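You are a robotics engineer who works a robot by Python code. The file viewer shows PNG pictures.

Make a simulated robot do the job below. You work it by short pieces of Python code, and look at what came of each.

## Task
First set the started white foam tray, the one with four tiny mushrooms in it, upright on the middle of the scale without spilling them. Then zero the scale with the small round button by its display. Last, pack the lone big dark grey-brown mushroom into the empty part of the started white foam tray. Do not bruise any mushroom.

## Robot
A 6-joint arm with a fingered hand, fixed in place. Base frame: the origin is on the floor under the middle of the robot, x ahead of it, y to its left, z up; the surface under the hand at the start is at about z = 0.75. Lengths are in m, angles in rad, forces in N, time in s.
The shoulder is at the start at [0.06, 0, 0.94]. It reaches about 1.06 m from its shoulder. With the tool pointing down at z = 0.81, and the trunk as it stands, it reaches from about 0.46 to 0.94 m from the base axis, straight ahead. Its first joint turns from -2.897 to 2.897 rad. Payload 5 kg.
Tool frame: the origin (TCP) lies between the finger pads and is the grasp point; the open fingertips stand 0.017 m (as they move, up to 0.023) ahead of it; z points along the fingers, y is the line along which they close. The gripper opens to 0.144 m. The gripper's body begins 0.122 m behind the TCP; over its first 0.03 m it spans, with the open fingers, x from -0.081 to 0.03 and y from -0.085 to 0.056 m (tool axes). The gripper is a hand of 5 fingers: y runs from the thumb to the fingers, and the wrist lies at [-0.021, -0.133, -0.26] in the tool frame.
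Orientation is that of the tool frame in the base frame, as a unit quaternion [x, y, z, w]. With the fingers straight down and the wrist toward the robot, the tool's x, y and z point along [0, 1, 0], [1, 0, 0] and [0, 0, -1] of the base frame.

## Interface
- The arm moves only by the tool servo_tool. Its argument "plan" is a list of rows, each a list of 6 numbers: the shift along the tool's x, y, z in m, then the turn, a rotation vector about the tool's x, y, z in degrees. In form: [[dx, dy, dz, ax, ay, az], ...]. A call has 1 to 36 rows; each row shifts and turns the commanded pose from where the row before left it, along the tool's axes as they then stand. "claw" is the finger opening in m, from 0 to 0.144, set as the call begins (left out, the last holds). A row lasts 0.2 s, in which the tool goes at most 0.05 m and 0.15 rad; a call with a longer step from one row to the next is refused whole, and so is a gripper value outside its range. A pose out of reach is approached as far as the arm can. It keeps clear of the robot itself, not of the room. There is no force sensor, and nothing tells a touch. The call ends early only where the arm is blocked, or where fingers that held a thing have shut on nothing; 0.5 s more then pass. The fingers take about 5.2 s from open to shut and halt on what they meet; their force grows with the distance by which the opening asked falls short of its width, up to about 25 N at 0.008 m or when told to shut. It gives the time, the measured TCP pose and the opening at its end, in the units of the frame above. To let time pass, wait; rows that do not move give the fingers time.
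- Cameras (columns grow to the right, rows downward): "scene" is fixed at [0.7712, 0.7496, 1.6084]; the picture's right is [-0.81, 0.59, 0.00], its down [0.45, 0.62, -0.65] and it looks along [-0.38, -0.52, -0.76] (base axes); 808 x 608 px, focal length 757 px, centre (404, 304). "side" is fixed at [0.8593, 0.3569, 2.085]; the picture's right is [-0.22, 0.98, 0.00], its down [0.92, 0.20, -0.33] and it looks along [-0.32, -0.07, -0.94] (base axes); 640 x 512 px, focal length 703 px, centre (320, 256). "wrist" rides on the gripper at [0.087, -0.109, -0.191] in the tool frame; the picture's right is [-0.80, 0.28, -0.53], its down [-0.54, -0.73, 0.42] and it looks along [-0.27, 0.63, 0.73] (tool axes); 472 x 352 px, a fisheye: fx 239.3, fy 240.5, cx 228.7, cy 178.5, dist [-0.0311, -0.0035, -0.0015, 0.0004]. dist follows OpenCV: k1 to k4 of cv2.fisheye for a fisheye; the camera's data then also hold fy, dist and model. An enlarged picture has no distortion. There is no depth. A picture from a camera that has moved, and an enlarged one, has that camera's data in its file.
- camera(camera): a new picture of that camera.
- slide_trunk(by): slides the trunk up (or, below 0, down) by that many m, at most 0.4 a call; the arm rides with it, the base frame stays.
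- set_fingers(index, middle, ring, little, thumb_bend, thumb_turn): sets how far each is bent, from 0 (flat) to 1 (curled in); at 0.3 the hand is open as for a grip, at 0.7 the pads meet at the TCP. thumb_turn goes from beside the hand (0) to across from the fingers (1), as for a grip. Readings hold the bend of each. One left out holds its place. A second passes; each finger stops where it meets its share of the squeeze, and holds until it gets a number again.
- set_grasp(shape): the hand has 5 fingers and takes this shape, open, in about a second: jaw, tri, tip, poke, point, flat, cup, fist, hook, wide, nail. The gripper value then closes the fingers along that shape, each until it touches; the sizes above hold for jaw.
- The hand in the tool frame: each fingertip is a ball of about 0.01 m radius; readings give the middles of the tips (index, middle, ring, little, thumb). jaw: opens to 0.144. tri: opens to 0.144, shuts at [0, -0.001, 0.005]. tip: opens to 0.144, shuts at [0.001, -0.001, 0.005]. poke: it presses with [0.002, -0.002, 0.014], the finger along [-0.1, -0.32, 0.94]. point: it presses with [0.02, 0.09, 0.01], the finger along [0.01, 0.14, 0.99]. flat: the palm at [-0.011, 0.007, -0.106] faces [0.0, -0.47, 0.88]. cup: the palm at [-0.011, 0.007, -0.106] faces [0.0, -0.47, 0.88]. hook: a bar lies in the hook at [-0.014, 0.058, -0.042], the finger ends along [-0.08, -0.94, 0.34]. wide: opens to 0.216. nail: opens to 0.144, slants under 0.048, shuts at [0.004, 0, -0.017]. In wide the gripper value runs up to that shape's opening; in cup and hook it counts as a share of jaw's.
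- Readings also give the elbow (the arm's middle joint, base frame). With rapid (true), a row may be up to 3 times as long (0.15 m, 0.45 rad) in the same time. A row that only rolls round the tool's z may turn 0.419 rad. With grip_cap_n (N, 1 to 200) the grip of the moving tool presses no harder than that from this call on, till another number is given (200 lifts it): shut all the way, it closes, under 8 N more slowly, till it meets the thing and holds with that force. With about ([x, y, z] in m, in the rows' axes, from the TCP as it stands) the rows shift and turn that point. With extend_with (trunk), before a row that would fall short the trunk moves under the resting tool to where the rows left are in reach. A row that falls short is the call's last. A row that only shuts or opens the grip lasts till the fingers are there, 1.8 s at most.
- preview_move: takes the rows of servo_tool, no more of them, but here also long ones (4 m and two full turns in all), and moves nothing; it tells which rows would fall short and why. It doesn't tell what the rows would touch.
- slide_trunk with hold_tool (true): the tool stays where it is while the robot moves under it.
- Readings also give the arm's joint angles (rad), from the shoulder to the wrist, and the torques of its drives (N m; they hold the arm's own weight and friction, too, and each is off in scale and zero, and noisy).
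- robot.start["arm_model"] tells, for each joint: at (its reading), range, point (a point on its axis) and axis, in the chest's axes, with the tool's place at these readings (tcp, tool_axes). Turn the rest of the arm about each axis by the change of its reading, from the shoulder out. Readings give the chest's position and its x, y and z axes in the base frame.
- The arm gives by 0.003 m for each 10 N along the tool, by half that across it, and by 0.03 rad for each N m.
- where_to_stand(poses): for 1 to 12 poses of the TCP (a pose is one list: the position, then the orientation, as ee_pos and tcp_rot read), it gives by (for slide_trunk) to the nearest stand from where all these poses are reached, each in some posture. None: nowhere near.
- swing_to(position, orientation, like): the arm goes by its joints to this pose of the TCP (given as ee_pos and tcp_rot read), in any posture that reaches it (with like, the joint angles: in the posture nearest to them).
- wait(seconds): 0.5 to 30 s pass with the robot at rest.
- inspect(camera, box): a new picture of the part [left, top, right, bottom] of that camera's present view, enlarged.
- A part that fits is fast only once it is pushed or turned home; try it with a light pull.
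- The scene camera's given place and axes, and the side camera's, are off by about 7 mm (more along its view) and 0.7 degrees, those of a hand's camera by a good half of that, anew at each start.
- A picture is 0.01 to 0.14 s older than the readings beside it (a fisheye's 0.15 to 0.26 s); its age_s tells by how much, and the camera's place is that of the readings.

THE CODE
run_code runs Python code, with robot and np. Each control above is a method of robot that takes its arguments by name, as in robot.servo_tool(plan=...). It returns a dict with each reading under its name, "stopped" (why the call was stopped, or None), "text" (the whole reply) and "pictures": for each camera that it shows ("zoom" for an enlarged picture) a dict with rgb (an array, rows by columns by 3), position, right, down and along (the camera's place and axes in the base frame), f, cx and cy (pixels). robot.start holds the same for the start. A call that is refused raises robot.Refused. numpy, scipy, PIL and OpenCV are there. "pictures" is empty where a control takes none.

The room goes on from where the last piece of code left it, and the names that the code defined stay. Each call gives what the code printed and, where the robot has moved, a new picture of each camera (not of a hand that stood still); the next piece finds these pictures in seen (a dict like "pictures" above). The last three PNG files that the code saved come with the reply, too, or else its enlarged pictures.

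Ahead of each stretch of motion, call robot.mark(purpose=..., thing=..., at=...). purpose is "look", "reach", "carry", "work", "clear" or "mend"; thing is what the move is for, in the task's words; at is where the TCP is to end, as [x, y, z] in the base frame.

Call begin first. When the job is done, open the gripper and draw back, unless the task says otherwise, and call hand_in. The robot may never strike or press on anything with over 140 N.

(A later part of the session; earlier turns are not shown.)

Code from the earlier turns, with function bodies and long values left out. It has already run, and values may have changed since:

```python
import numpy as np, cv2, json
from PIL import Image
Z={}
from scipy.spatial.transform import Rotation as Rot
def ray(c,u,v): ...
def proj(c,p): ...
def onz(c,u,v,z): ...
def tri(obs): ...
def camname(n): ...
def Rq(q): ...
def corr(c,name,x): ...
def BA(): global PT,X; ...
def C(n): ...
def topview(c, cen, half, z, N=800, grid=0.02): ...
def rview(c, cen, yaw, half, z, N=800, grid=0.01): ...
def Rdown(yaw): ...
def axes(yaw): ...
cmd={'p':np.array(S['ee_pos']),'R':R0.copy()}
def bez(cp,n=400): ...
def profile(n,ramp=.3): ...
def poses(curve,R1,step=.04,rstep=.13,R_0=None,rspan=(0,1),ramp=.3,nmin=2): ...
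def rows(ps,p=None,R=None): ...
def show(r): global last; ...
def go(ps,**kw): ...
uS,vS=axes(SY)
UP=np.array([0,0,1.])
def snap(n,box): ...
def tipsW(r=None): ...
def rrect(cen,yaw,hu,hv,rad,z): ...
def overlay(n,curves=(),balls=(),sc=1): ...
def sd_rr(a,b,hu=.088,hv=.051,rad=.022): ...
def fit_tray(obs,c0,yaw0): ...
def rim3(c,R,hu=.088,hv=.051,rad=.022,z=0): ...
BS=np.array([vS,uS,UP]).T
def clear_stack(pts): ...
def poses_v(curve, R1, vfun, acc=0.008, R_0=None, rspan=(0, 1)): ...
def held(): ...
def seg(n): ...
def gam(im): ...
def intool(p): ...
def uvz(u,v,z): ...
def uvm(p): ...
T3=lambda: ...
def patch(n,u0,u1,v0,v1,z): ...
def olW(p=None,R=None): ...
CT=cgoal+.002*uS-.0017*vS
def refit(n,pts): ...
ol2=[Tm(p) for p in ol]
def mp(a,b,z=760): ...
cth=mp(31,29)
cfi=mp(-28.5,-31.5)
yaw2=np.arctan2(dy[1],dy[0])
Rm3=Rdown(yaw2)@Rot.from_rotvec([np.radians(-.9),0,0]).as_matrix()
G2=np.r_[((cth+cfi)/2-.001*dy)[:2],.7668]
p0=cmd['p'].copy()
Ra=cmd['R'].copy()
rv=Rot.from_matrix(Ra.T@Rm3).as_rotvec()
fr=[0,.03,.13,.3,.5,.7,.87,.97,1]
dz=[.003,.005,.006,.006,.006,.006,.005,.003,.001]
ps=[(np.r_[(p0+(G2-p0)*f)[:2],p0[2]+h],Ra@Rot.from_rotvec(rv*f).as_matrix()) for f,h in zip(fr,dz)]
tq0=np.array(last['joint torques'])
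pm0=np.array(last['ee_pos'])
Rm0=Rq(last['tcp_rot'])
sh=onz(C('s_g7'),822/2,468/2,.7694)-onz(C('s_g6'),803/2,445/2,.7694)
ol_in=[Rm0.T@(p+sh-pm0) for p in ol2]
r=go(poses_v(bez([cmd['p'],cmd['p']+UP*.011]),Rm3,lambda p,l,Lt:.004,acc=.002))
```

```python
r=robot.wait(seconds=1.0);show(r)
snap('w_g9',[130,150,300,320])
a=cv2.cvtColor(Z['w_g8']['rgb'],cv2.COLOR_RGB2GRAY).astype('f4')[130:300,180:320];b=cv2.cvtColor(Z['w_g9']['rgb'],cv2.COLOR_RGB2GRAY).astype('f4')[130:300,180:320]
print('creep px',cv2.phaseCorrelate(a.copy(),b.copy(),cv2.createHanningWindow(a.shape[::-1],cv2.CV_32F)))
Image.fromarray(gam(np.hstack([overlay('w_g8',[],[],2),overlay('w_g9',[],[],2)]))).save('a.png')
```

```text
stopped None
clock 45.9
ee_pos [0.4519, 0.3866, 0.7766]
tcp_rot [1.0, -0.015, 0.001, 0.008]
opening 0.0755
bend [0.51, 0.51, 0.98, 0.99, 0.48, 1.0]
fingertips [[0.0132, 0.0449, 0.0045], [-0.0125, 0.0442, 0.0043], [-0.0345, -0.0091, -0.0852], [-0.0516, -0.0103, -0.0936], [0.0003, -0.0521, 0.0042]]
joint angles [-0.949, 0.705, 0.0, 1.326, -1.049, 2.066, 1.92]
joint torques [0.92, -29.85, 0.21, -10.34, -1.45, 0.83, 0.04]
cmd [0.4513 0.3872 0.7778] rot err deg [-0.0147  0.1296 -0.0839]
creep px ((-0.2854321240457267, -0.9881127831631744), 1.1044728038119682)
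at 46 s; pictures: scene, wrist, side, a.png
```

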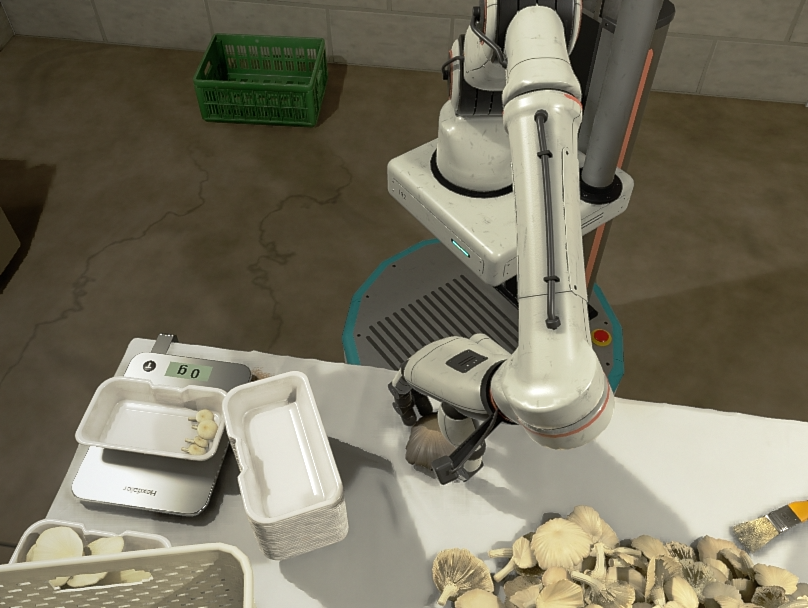

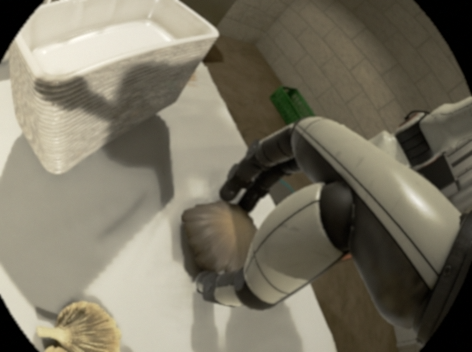

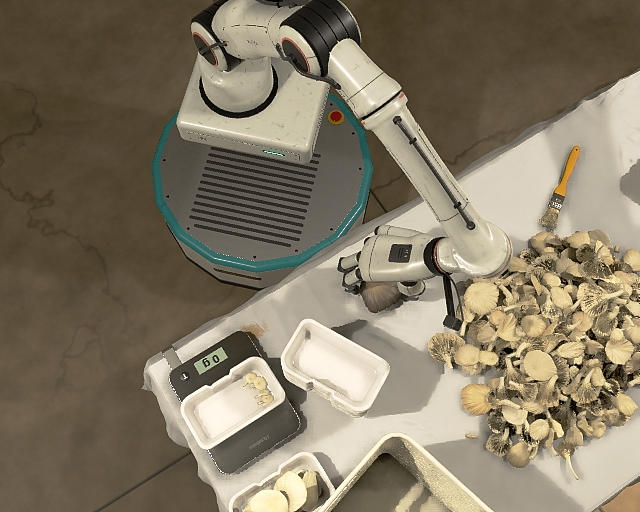

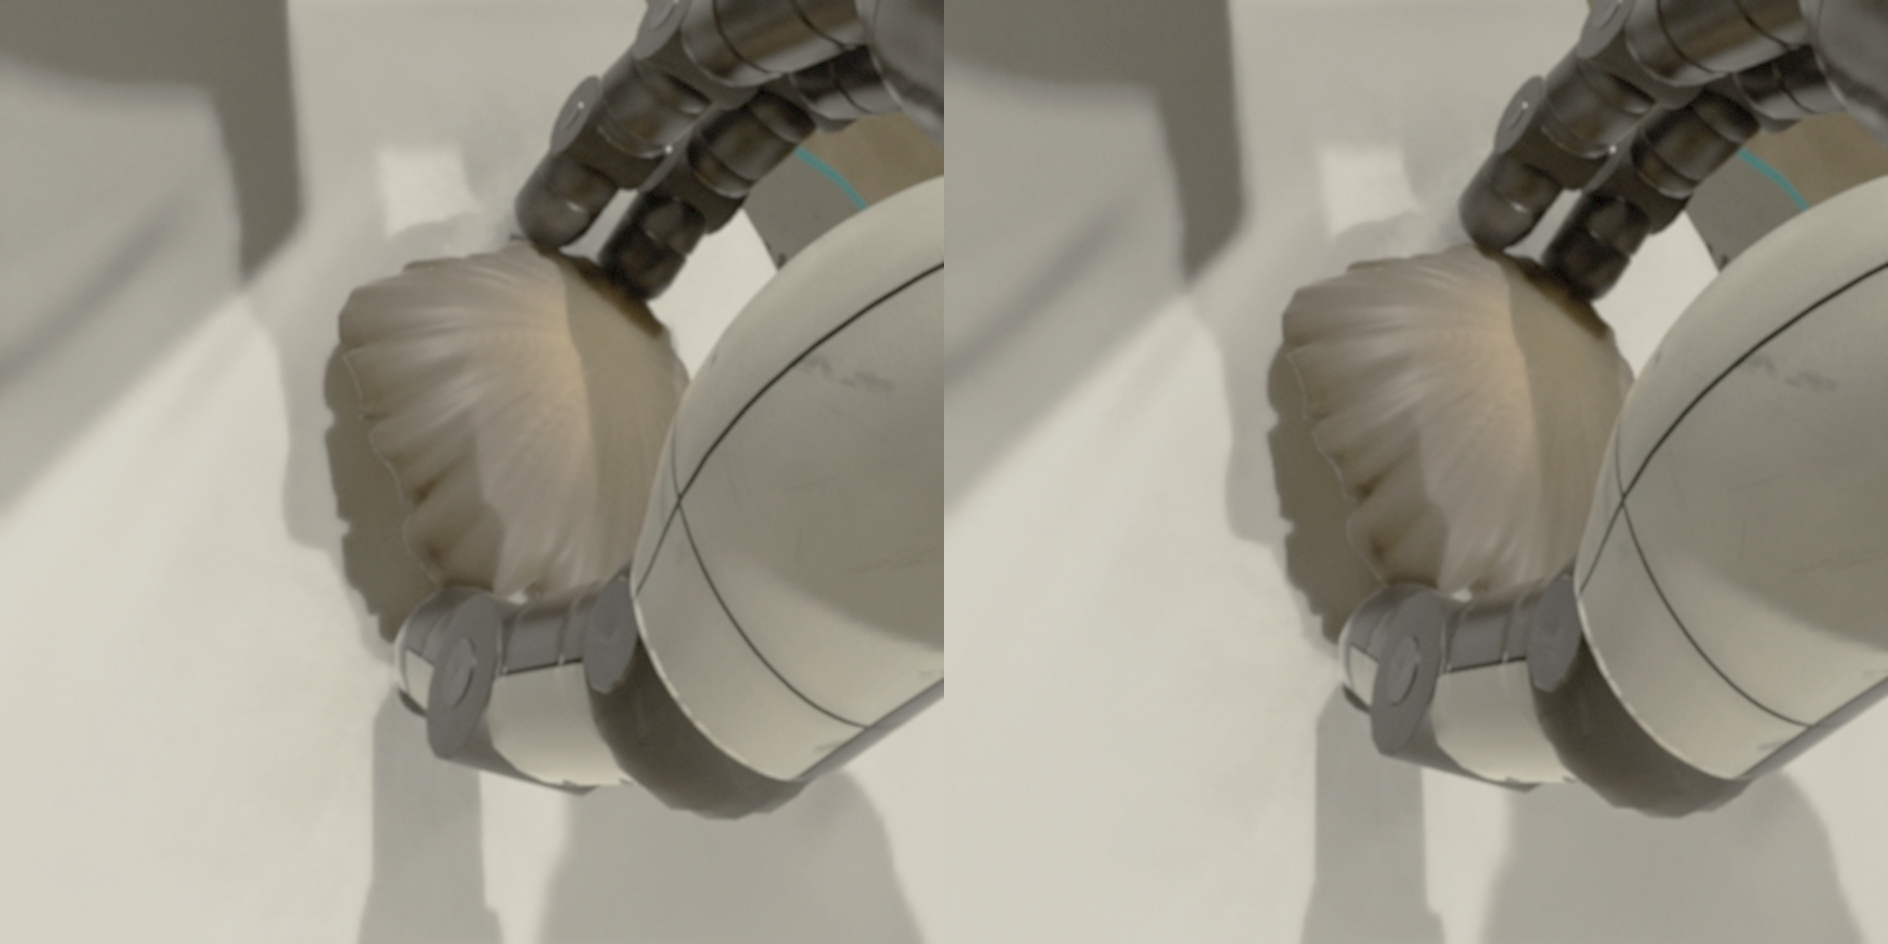

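```python
from scipy.optimize import minimize
OI=np.array(ol_in);cenI=OI.mean(0);rad=OI-cenI;rad[:,2]=0
OC=OI-.0015*rad/np.linalg.norm(rad,axis=1)[:,None]
def seg_d(a,z,a0,z0,a1,z1):
    t=np.clip(((a-a0)*(a1-a0)+(z-z0)*(z1-z0))/((a1-a0)**2+(z1-z0)**2),0,1);return np.hypot(a-a0-t*(a1-a0),z-z0-t*(z1-z0))
def tray_d(W):
    q=W-CT;u,v,z=abs(q@uS),abs(q@vS),W[:,2];out=[]
    for a,a0,a1 in((u,.069,.0815),(v,.034,.045)):
        d=np.minimum(seg_d(a,z,a0,.773,a1,.805),seg_d(a,z,a1,.805,a1+.03,.805))
        ins=(z<.805)&(a>a0+(z-.773)/.032*(a1-a0));out.append(np.where(ins,-d,d))
    return np.minimum(np.minimum(*out),z-.772)
def fing(op=0):
    pts=[];rs=[]
    for a,b,rr in(((.013,.045,.005),(.017,.062,-.015),.0102),((-.0125,.0445,.005),(-.014,.063,-.015),.0102),((0,-.0537,.0045),(.005,-.067,-.02),.0115)):
        a,b=np.array(a),np.array(b);s=np.sign(a[1])*np.array([0,op,0])
        for t in np.linspace(0,1,5):pts.append(a+(b-a)*t+s);rs.append(rr)
    return np.array(pts),np.array(rs)
Rrel=Rdown(yaw2).T@Rm3
def poseP(yaw,roll,pitch): return Rot.from_rotvec(np.radians(roll)*uS+np.radians(pitch)*vS).as_matrix()@Rdown(np.radians(yaw))@Rrel
def lowest(R,u,withf=True):
    F,rs=fing(.002);best=(9,0)
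    for v in np.arange(-.012,.0121,.001):
        lo,hi=.77,.84
        for _ in range(9):
            z=(lo+hi)/2;p=np.r_[CT[:2],z]+u*uS+v*vS-R@cenI
            ok=tray_d(p+OC@R.T).min()>0 and (not withf or (tray_d(p+F@R.T)-rs).min()>0)
            lo,hi=(lo,z) if ok else (z,hi)
        if hi<best[0]:best=(hi,v)
    return np.round(best,4)
print(cenI)
for yaw in(-90,-85,-80,-75,-70):
    print(yaw,'rest',lowest(poseP(yaw,0,0),-.018,False),[ (ro,pi,lowest(poseP(yaw,ro,pi),-.018).tolist()) for ro,pi in((0,0),(8,0),(-8,0),(0,8),(0,-8))])
```

```text
[-0.0057 -0.006   0.0082]
-90 rest [ 0.7839 -0.002 ] [(0, 0, [0.8112, -0.002]), (8, 0, [0.8055, -0.012]), (-8, 0, [0.8083, 0.01]), (0, 8, [0.8099, 0.007]), (0, -8, [0.8068, -0.012])]
-85 rest [ 0.787 -0.002] [(0, 0, [0.8098, 0.0]), (8, 0, [0.806, -0.012]), (-8, 0, [0.8081, 0.006]), (0, 8, [0.812, 0.003]), (0, -8, [0.8062, -0.005])]
-80 rest [ 0.7894 -0.003 ] [(0, 0, [0.805, 0.0]), (8, 0, [0.8042, -0.004]), (-8, 0, [0.8072, 0.003]), (0, 8, [0.8132, -0.001]), (0, -8, [0.8036, -0.003])]
-75 rest [ 0.7939 -0.004 ] [(0, 0, [0.8071, -0.004]), (8, 0, [0.8057, -0.009]), (-8, 0, [0.8084, -0.002]), (0, 8, [0.8147, -0.006]), (0, -8, [0.7978, -0.003])]
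-70 rest [ 0.7975 -0.005 ] [(0, 0, [0.8079, -0.009]), (8, 0, [0.8072, -0.012]), (-8, 0, [0.8087, -0.006]), (0, 8, [0.8157, -0.01]), (0, -8, [0.7986, -0.005])]
at 46 s; pictures: none, as the robot has not moved
```

```python
snap('s_g9',[365,385,505,490]);snap('d_g9',[320,245,430,333])
r=robot.wait(seconds=1.5);show(r)
snap('w_g10',[130,150,300,320]);snap('s_g10',[365,385,505,490]);snap('d_g10',[320,245,430,333])
def shift(n1,n2,box):
    l,t,rr,b_=box
    a=cv2.GaussianBlur(cv2.cvtColor(Z[n1]['rgb'],cv2.COLOR_RGB2GRAY).astype('f4'),(0,0),1);b=cv2.GaussianBlur(cv2.cvtColor(Z[n2]['rgb'],cv2.COLOR_RGB2GRAY).astype('f4'),(0,0),1)
    W=np.array([[1,0,l],[0,1,t]],'f4')
    try: _,W=cv2.findTransformECC(a[t:b_,l:rr].copy(),b,W,cv2.MOTION_TRANSLATION,(3,80,1e-6))
    except Exception as e: return None
    return np.round(W[:,2]-[l,t],2)
for a,b in(('g8','g9'),('g9','g10')):
    print(a,b,'wrist: mush corner',shift('w_'+a,'w_'+b,(170,135,215,200)),'lobe',shift('w_'+a,'w_'+b,(195,230,235,285)),'index',shift('w_'+a,'w_'+b,(252,60,310,112)),'middle',shift('w_'+a,'w_'+b,(315,95,365,140)),'thumb',shift('w_'+a,'w_'+b,(200,310,260,380)))
    print('   scene mush',shift('s_'+a,'s_'+b,(225,330,290,450)),'hand',shift('s_'+a,'s_'+b,(430,90,600,210)),'side mush',shift('d_'+a,'d_'+b,(250,310,320,395)),'hand',shift('d_'+a,'d_'+b,(390,20,540,120)))
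for u in(-.008,-.013,-.018):
  for yaw in(-80,-76):
    print(u,yaw,'rest',lowest(poseP(yaw,0,0),u,False),[(ro,pi,lowest(poseP(yaw,ro,pi),u).tolist()) for ro,pi in((0,0),(0,-5),(0,-9),(5,-5),(5,-9))])
```

```text
stopped None
clock 47.4
ee_pos [0.4519, 0.3866, 0.7766]
tcp_rot [1.0, -0.015, 0.001, 0.008]
opening 0.0754
bend [0.51, 0.51, 0.98, 0.99, 0.48, 1.0]
fingertips [[0.0132, 0.0449, 0.0045], [-0.0125, 0.0442, 0.0043], [-0.0345, -0.0091, -0.0852], [-0.0516, -0.0103, -0.0936], [0.0003, -0.0521, 0.0042]]
joint angles [-0.949, 0.705, 0.0, 1.326, -1.049, 2.066, 1.92]
joint torques [0.85, -29.7, 0.35, -10.37, -1.45, 0.83, 0.06]
cmd [0.4513 0.3872 0.7778] rot err deg [-0.0147  0.1296 -0.0839]
g8 g9 wrist: mush corner [ 0.28 -0.2 ] lobe [-0.03 -1.69] index [-0.08  0.13] middle [0.08 0.09] thumb [ 0.17 -1.66]
   scene mush [-0.47  0.46] hand [-0.02  1.  ] side mush [-1.02 -0.07] hand [0.05 0.42]
g9 g10 wrist: mush corner [0.21 0.3 ] lobe [-0.46 -0.46] index [-0.04  0.03] middle [-0.04  0.02] thumb [ 0.12 -0.52]
   scene mush [0.16 0.68] hand [-0.01 -0.04] side mush [-0.47 -0.16] hand [-0.02 -0.02]
-0.008 -80 rest [ 0.7894 -0.003 ] [(0, 0, [0.805, 0.0]), (0, -5, [0.8047, -0.002]), (0, -9, [0.8036, -0.004]), (5, -5, [0.8035, -0.005]), (5, -9, [0.8019, -0.008])]
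-0.008 -76 rest [ 0.7926 -0.004 ] [(0, 0, [0.8016, -0.001]), (0, -5, [0.7991, -0.002]), (0, -9, [0.799, -0.003]), (5, -5, [0.7998, -0.004]), (5, -9, [0.7994, -0.006])]
-0.013 -80 rest [ 0.7894 -0.003 ] [(0, 0, [0.805, 0.0]), (0, -5, [0.8047, -0.002]), (0, -9, [0.8036, -0.004]), (5, -5, [0.8035, -0.005]), (5, -9, [0.8019, -0.008])]
-0.013 -76 rest [ 0.7926 -0.004 ] [(0, 0, [0.8016, -0.001]), (0, -5, [0.7991, -0.002]), (0, -9, [0.799, -0.003]), (5, -5, [0.7998, -0.004]), (5, -9, [0.7994, -0.006])]
-0.018 -80 rest [ 0.7894 -0.003 ] [(0, 0, [0.805, 0.0]), (0, -5, [0.8047, -0.002]), (0, -9, [0.8036, -0.004]), (5, -5, [0.8035, -0.005]), (5, -9, [0.8019, -0.008])]
-0.018 -76 rest [ 0.7926 -0.004 ] [(0, 0, [0.8068, -0.003]), (0, -5, [0.801, -0.002]), (0, -9, [0.799, -0.003]), (5, -5, [0.7999, -0.004]), (5, -9, [0.7994, -0.006])]
at 47 s; pictures: scene, wrist, side, 134_zoom.png, 135_zoom.png, 136_zoom.png
```

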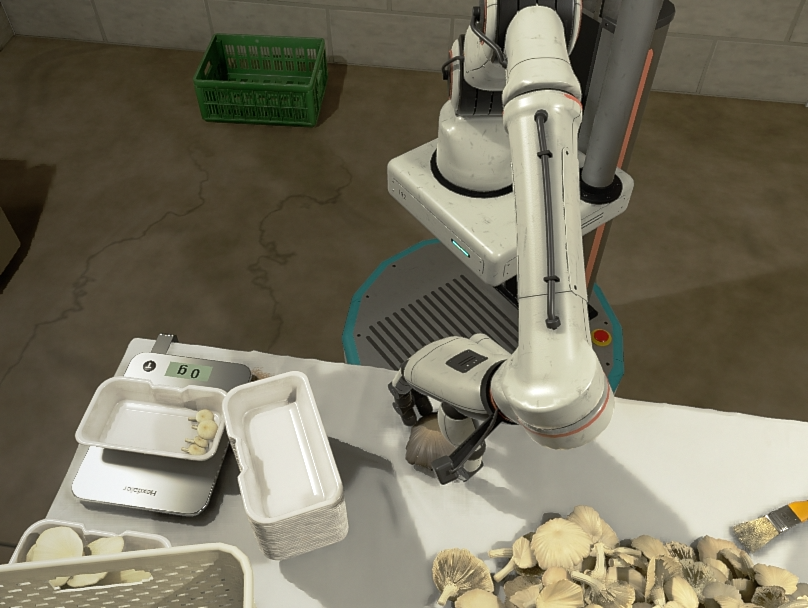

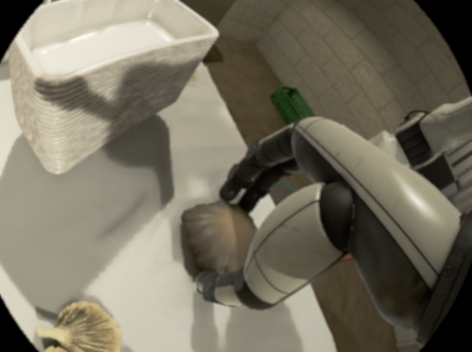

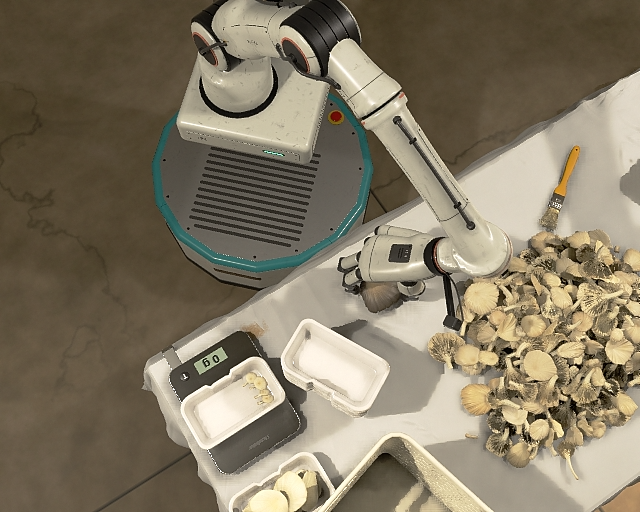

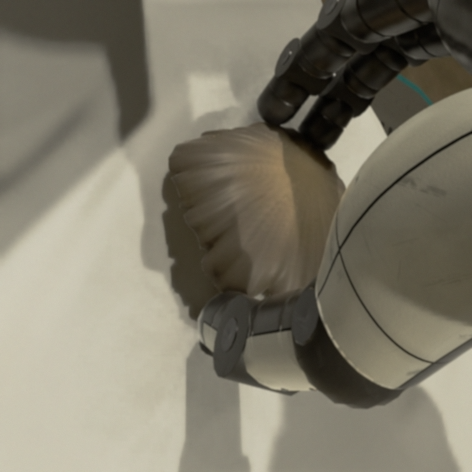

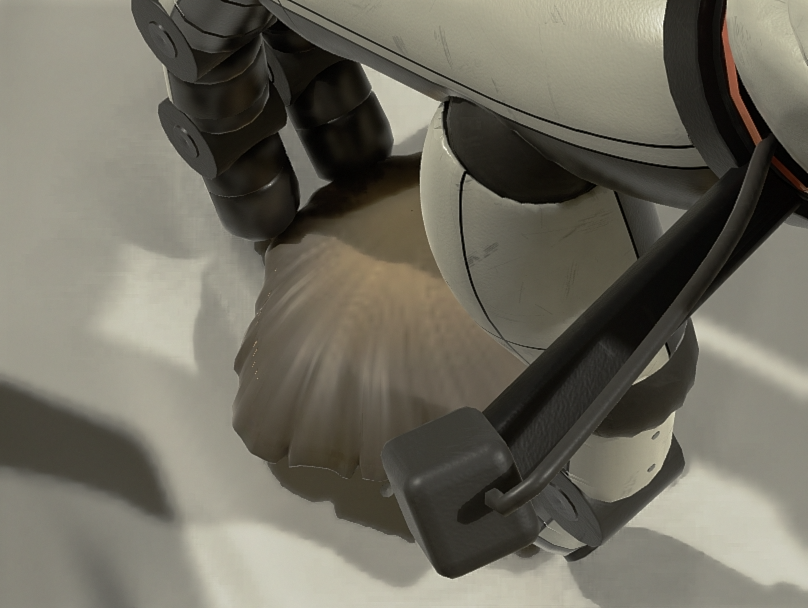

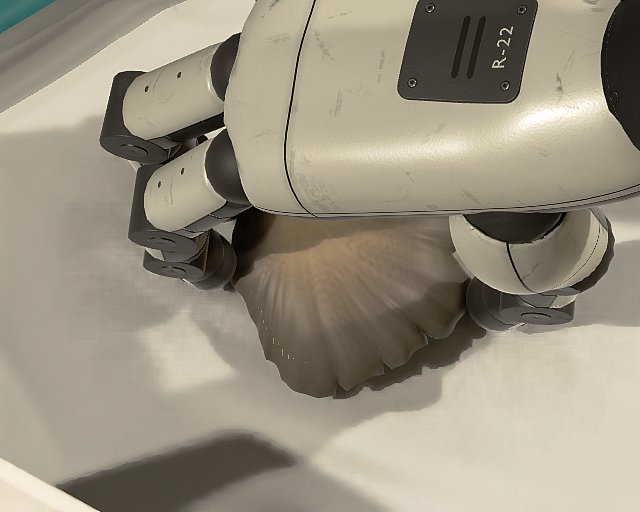

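```python
Rp=poseP(-77,0,-5)
PR=np.r_[CT[:2],.800]-.015*uS-.002*vS-Rp@cenI
HP=PR+UP*.022
cmd['p']=cmd['p']+[.0005,-.0005,-.001]
p0=cmd['p'];d=(HP-p0)*[1,1,0];dn=d/np.linalg.norm(d);top=.93
A=np.r_[(p0+.17*dn)[:2],top];B=np.r_[(HP-.085*dn)[:2],top]
curve=np.vstack([bez([p0,p0+UP*.09,A-.12*dn,A]),bez([A,B])[1:],bez([B,B+.065*dn,HP+UP*.075,HP])[1:]])
ps5=poses_v(curve,Rp,lambda p,l,Lt:.038 if Lt-l>.14 else .026,acc=.009,rspan=(.1,.9))
F,rs=fing()
hp=[np.array(a) for a in[(.03,-.085,-.07),(-.02,-.085,-.07),(.02,-.082,-.02),(-.012,-.082,-.02),(.03,.078,-.015),(.034,.09,-.055),(.03,-.085,-.122),(.1,-.12,-.17)]]
bsk=[onz(C('d0'),a,b,.953) for a,b in[(322,508),(350,476),(383,437),(400,433)]]
for p,R in ps5:
    W=[p+R@a for a in list(OI)+hp]+[p+R@a-UP*.012 for a in F]
    cam=p+R@[.087,-.109,-.191]
    print(p,round(clear_stack(W),3),round(min(np.linalg.norm(cam-b) for b in bsk),3))
print(robot.preview_move(plan=rows(ps5+[(PR,Rp)]))['text'])
```

```text
[0.4519 0.3867 0.7819] 0.084 0.191
[0.4524 0.3862 0.7952] 0.083 0.192
[0.4547 0.3844 0.8166] 0.08 0.196
[0.4613 0.379  0.8452] 0.075 0.2
[0.4753 0.3676 0.8763] 0.062 0.204
[0.4959 0.3508 0.901 ] 0.04 0.203
[0.521  0.3303 0.9174] 0.023 0.2
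[0.5482 0.3081 0.9265] 0.03 0.194
[0.5763 0.2852 0.9299] 0.031 0.189
[0.6045 0.2621 0.93  ] 0.03 0.183
[0.6328 0.2391 0.93  ] 0.029 0.182
[0.6605 0.2165 0.93  ] 0.029 0.186
[0.6829 0.1982 0.9296] 0.031 0.187
[0.7019 0.1827 0.9257] 0.044 0.184
[0.7191 0.1687 0.9146] 0.055 0.176
[0.7304 0.1594 0.8947] 0.05 0.163
[0.7357 0.1551 0.8708] 0.048 0.146
[0.7375 0.1537 0.8494] 0.047 0.132
[0.7378 0.1534 0.836 ] 0.041 0.124
[0.7378 0.1534 0.8309] 0.039 0.121
every row is in reach
fingertips at the last pose, as now bent (base frame): [[0.76, 0.112, 0.81], [0.735, 0.107, 0.809], [0.695, 0.161, 0.894], [0.678, 0.159, 0.901], [0.726, 0.204, 0.802]]
at 47 s; pictures: scene, wrist, side
```

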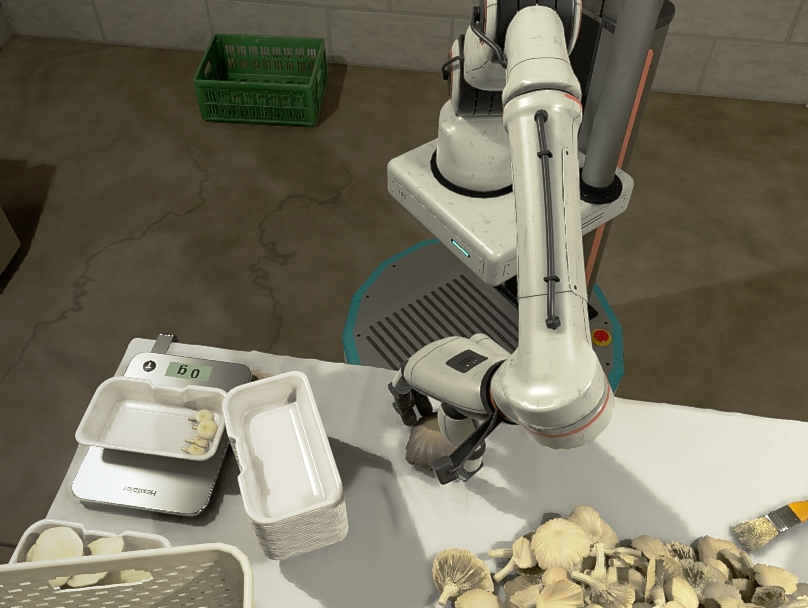

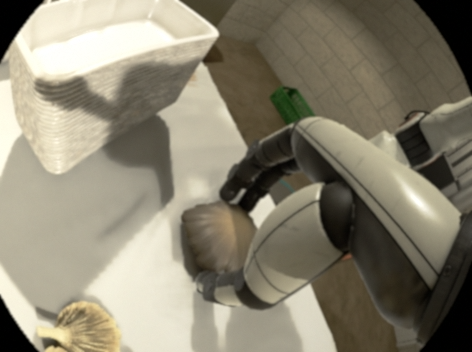

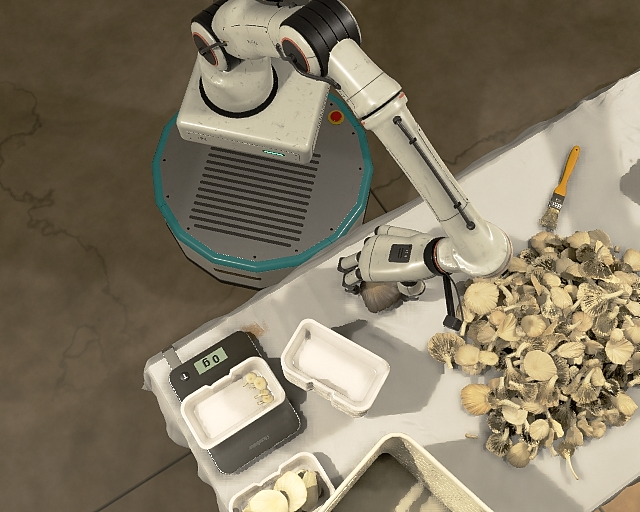

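```python
top=.935
A=np.r_[(p0+.17*dn)[:2],top];B=np.r_[(HP-.085*dn)[:2],top]
curve=np.vstack([bez([p0,p0+UP*.1,A-.125*dn,A]),bez([A,B])[1:],bez([B,B+.065*dn,HP+UP*.075,HP])[1:]])
ps5=poses_v(curve,Rp,lambda p,l,Lt:.038 if Lt-l>.14 else .026,acc=.009,rspan=(.1,.9))
robot.mark(purpose='carry',thing='big dark grey-brown mushroom',at=PR.tolist())
r=go(ps5)
def uvt(p): q=p-CT;return np.round([q@uS*1e3,q@vS*1e3,p[2]*1e3],1)
print([uvt(t) for t in T3()])
snap('w_p1',[130,150,300,320]);snap('s_p1',[60,345,240,480]);snap('d_p1',[170,345,300,449]);snap('w_p1b',[110,130,330,350])
rim=rim3(CT,BS)
Image.fromarray(gam(np.hstack([overlay('w_g10',[],[],2),overlay('w_p1',[rim,olW()],[],2)]))).save('a.png')
Image.fromarray(gam(overlay('s_p1',[rim,olW()],T3(),2))).save('b.png')
Image.fromarray(gam(overlay('d_p1',[rim,olW()],T3(),2))).save('c.png')
```

```text
20 rows
stopped None
clock 52.0
ee_pos [0.7367, 0.1529, 0.8308]
tcp_rot [0.992, 0.111, 0.027, 0.044]
opening 0.0739
bend [0.5, 0.51, 0.98, 0.99, 0.48, 1.0]
fingertips [[0.0124, 0.045, 0.0054], [-0.0125, 0.0442, 0.0043], [-0.0345, -0.0091, -0.0852], [-0.0516, -0.0103, -0.0936], [0.0002, -0.0504, 0.0039]]
joint angles [-0.454, 0.773, 0.0, 1.105, -1.276, 1.761, 1.431]
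joint torques [0.86, -33.48, 0.29, -12.32, -2.6, -0.43, 0.08]
cmd [0.7378 0.1534 0.8309] rot err deg [-0.2294 -0.1532  0.1978]
[array([-66.8, -14.9, 830.2]), array([-52.8, -35.6, 830.1]), array([ 20. ,  25.6, 822.2])]
at 52 s; pictures: scene, wrist, side, a.png, b.png, c.png
```

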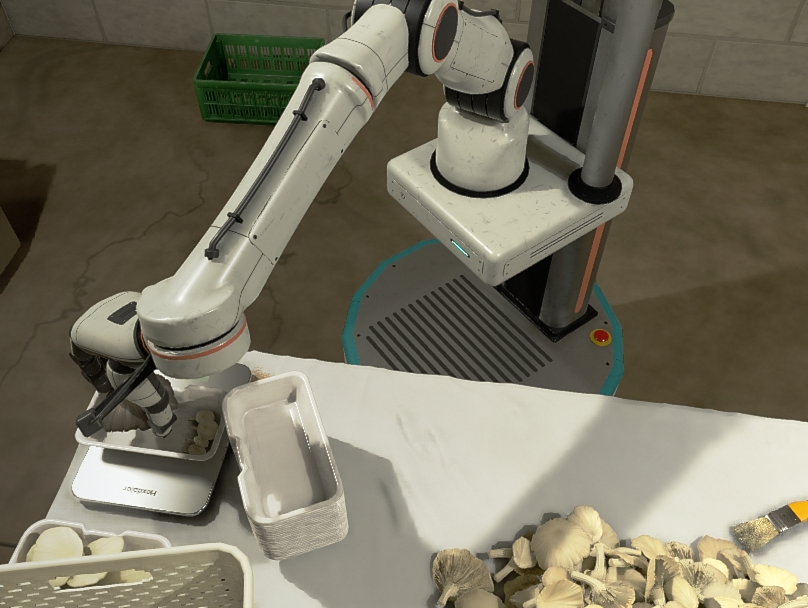

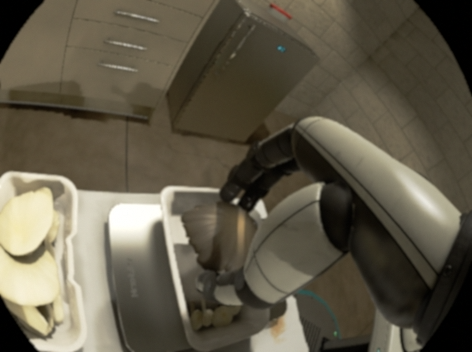

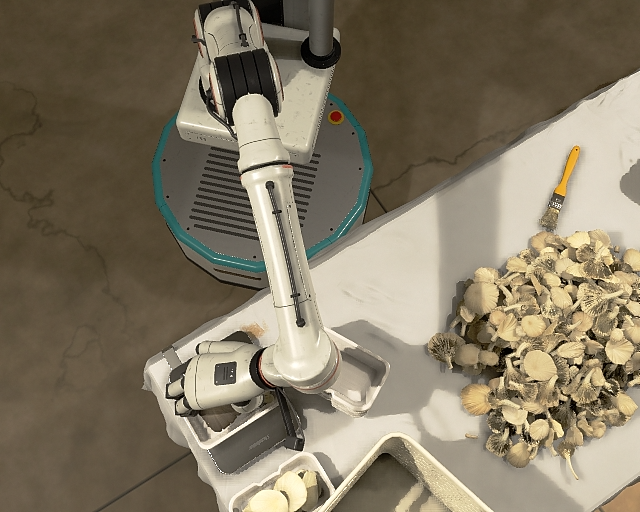

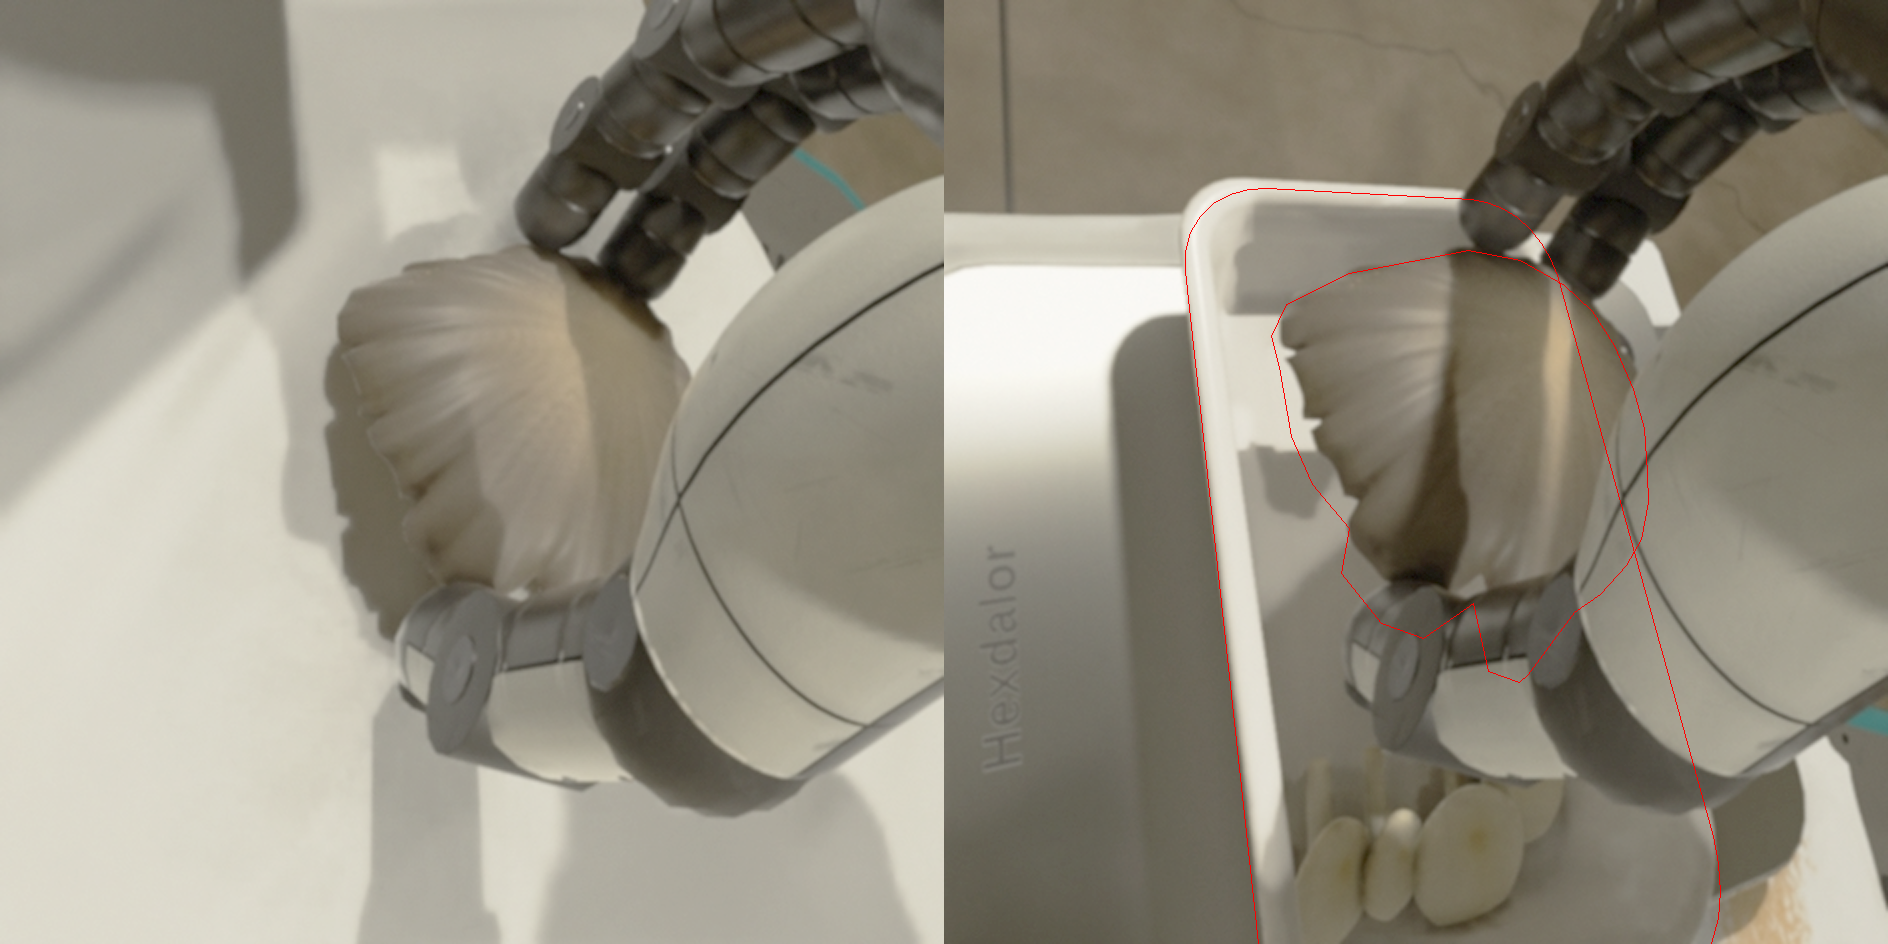

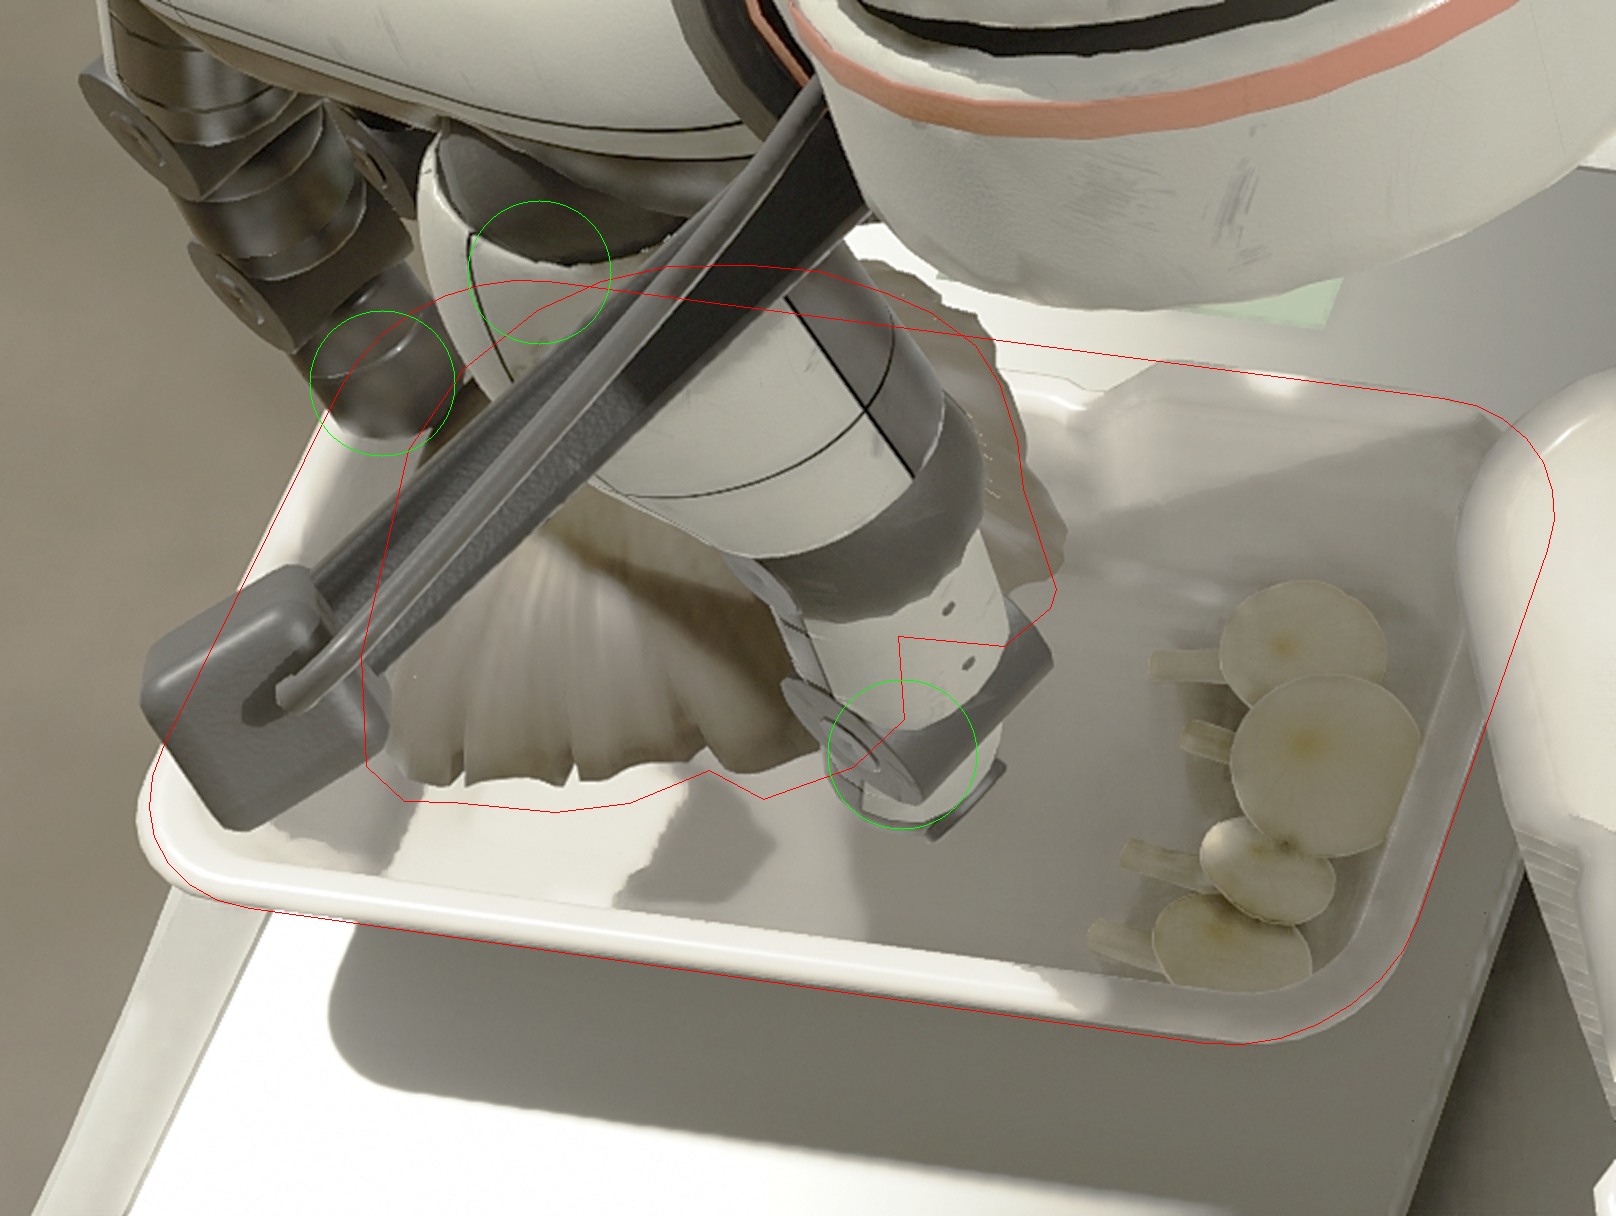

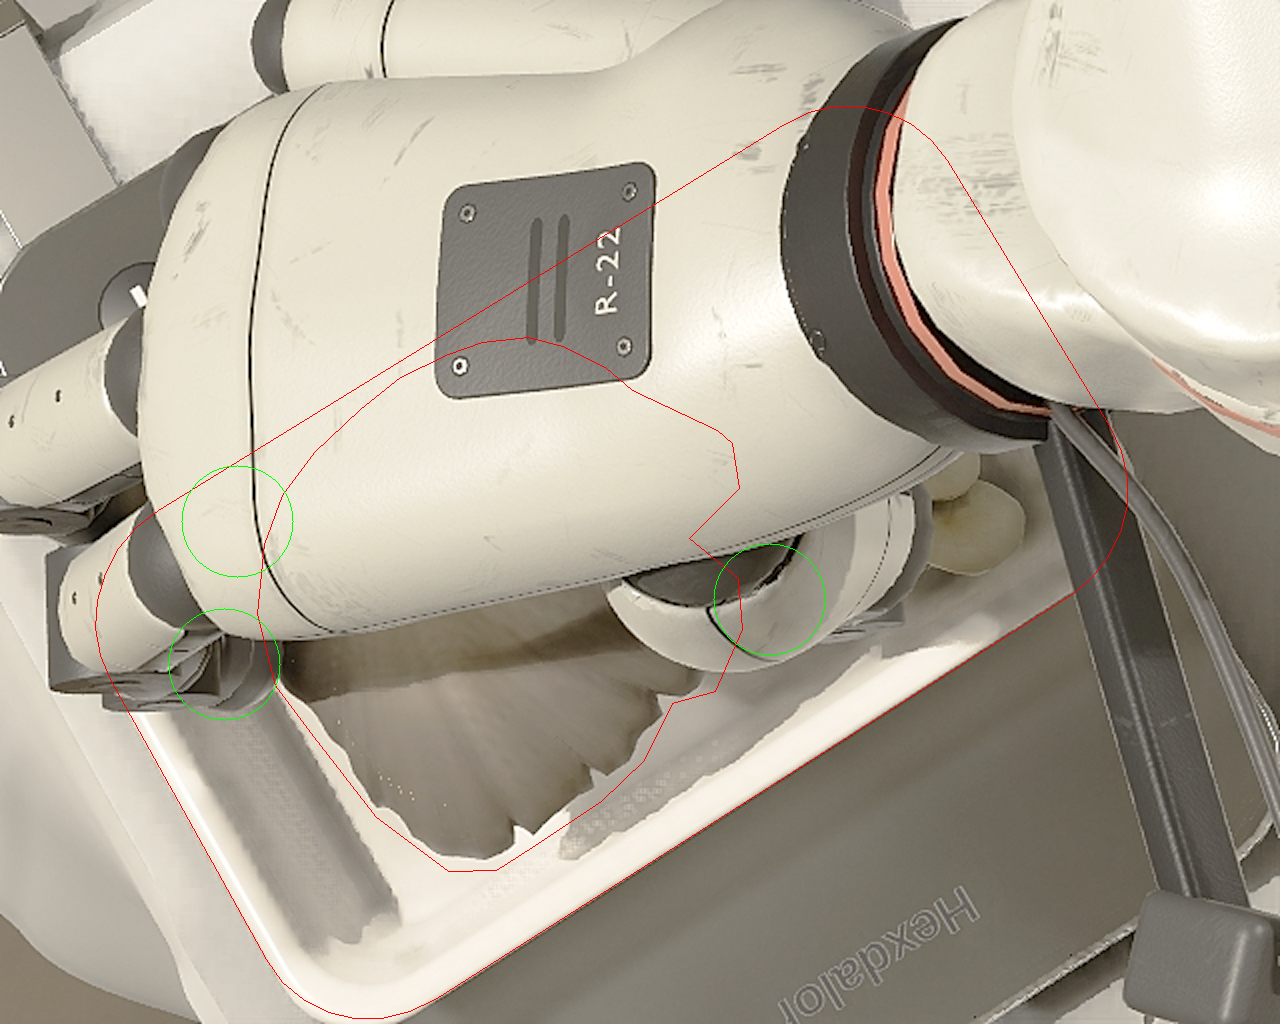

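```python
tq0=np.array(last['joint torques'])
tgt=cmd['p']+.0027*vS-UP*.026
r=go(poses_v(bez([cmd['p'],tgt+UP*.015,tgt]),Rp,lambda p,l,Lt:.009 if Lt-l>.008 else .004,acc=.008))
print([uvt(t) for t in T3()],np.array(last['joint torques'])-tq0)
snap('w_p2',[130,150,300,320]);snap('s_p2',[60,345,240,480]);snap('d_p2',[170,345,300,449])
Image.fromarray(gam(np.hstack([overlay('w_p1',[],[],2),overlay('w_p2',[rim],[],2)]))).save('a.png')
Image.fromarray(gam(overlay('s_p2',[rim],T3(),2))).save('b.png')
Image.fromarray(gam(overlay('d_p2',[rim],T3(),2))).save('c.png')
```

```text
5 rows
stopped None
clock 54.1
ee_pos [0.738, 0.1545, 0.8076]
tcp_rot [0.993, 0.111, 0.029, 0.041]
opening 0.0739
bend [0.5, 0.51, 0.98, 0.99, 0.48, 1.0]
fingertips [[0.0124, 0.045, 0.0054], [-0.0125, 0.0442, 0.0043], [-0.0345, -0.0091, -0.0852], [-0.0516, -0.0103, -0.0936], [0.0002, -0.0504, 0.0039]]
joint angles [-0.456, 0.796, 0.0, 1.127, -1.253, 1.71, 1.489]
joint torques [0.85, -32.96, 0.35, -12.55, -2.69, -0.18, 0.0]
cmd [0.7397 0.1553 0.8049] rot err deg [0.0907 0.1099 0.2298]
[array([-66.6, -12.9, 806.8]), array([-52.6, -33.5, 806.6]), array([ 20.3,  27.7, 799.3])] [-0.01  0.52  0.06 -0.23 -0.09  0.25 -0.08]
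at 54 s; pictures: scene, wrist, side, a.png, b.png, c.png
```

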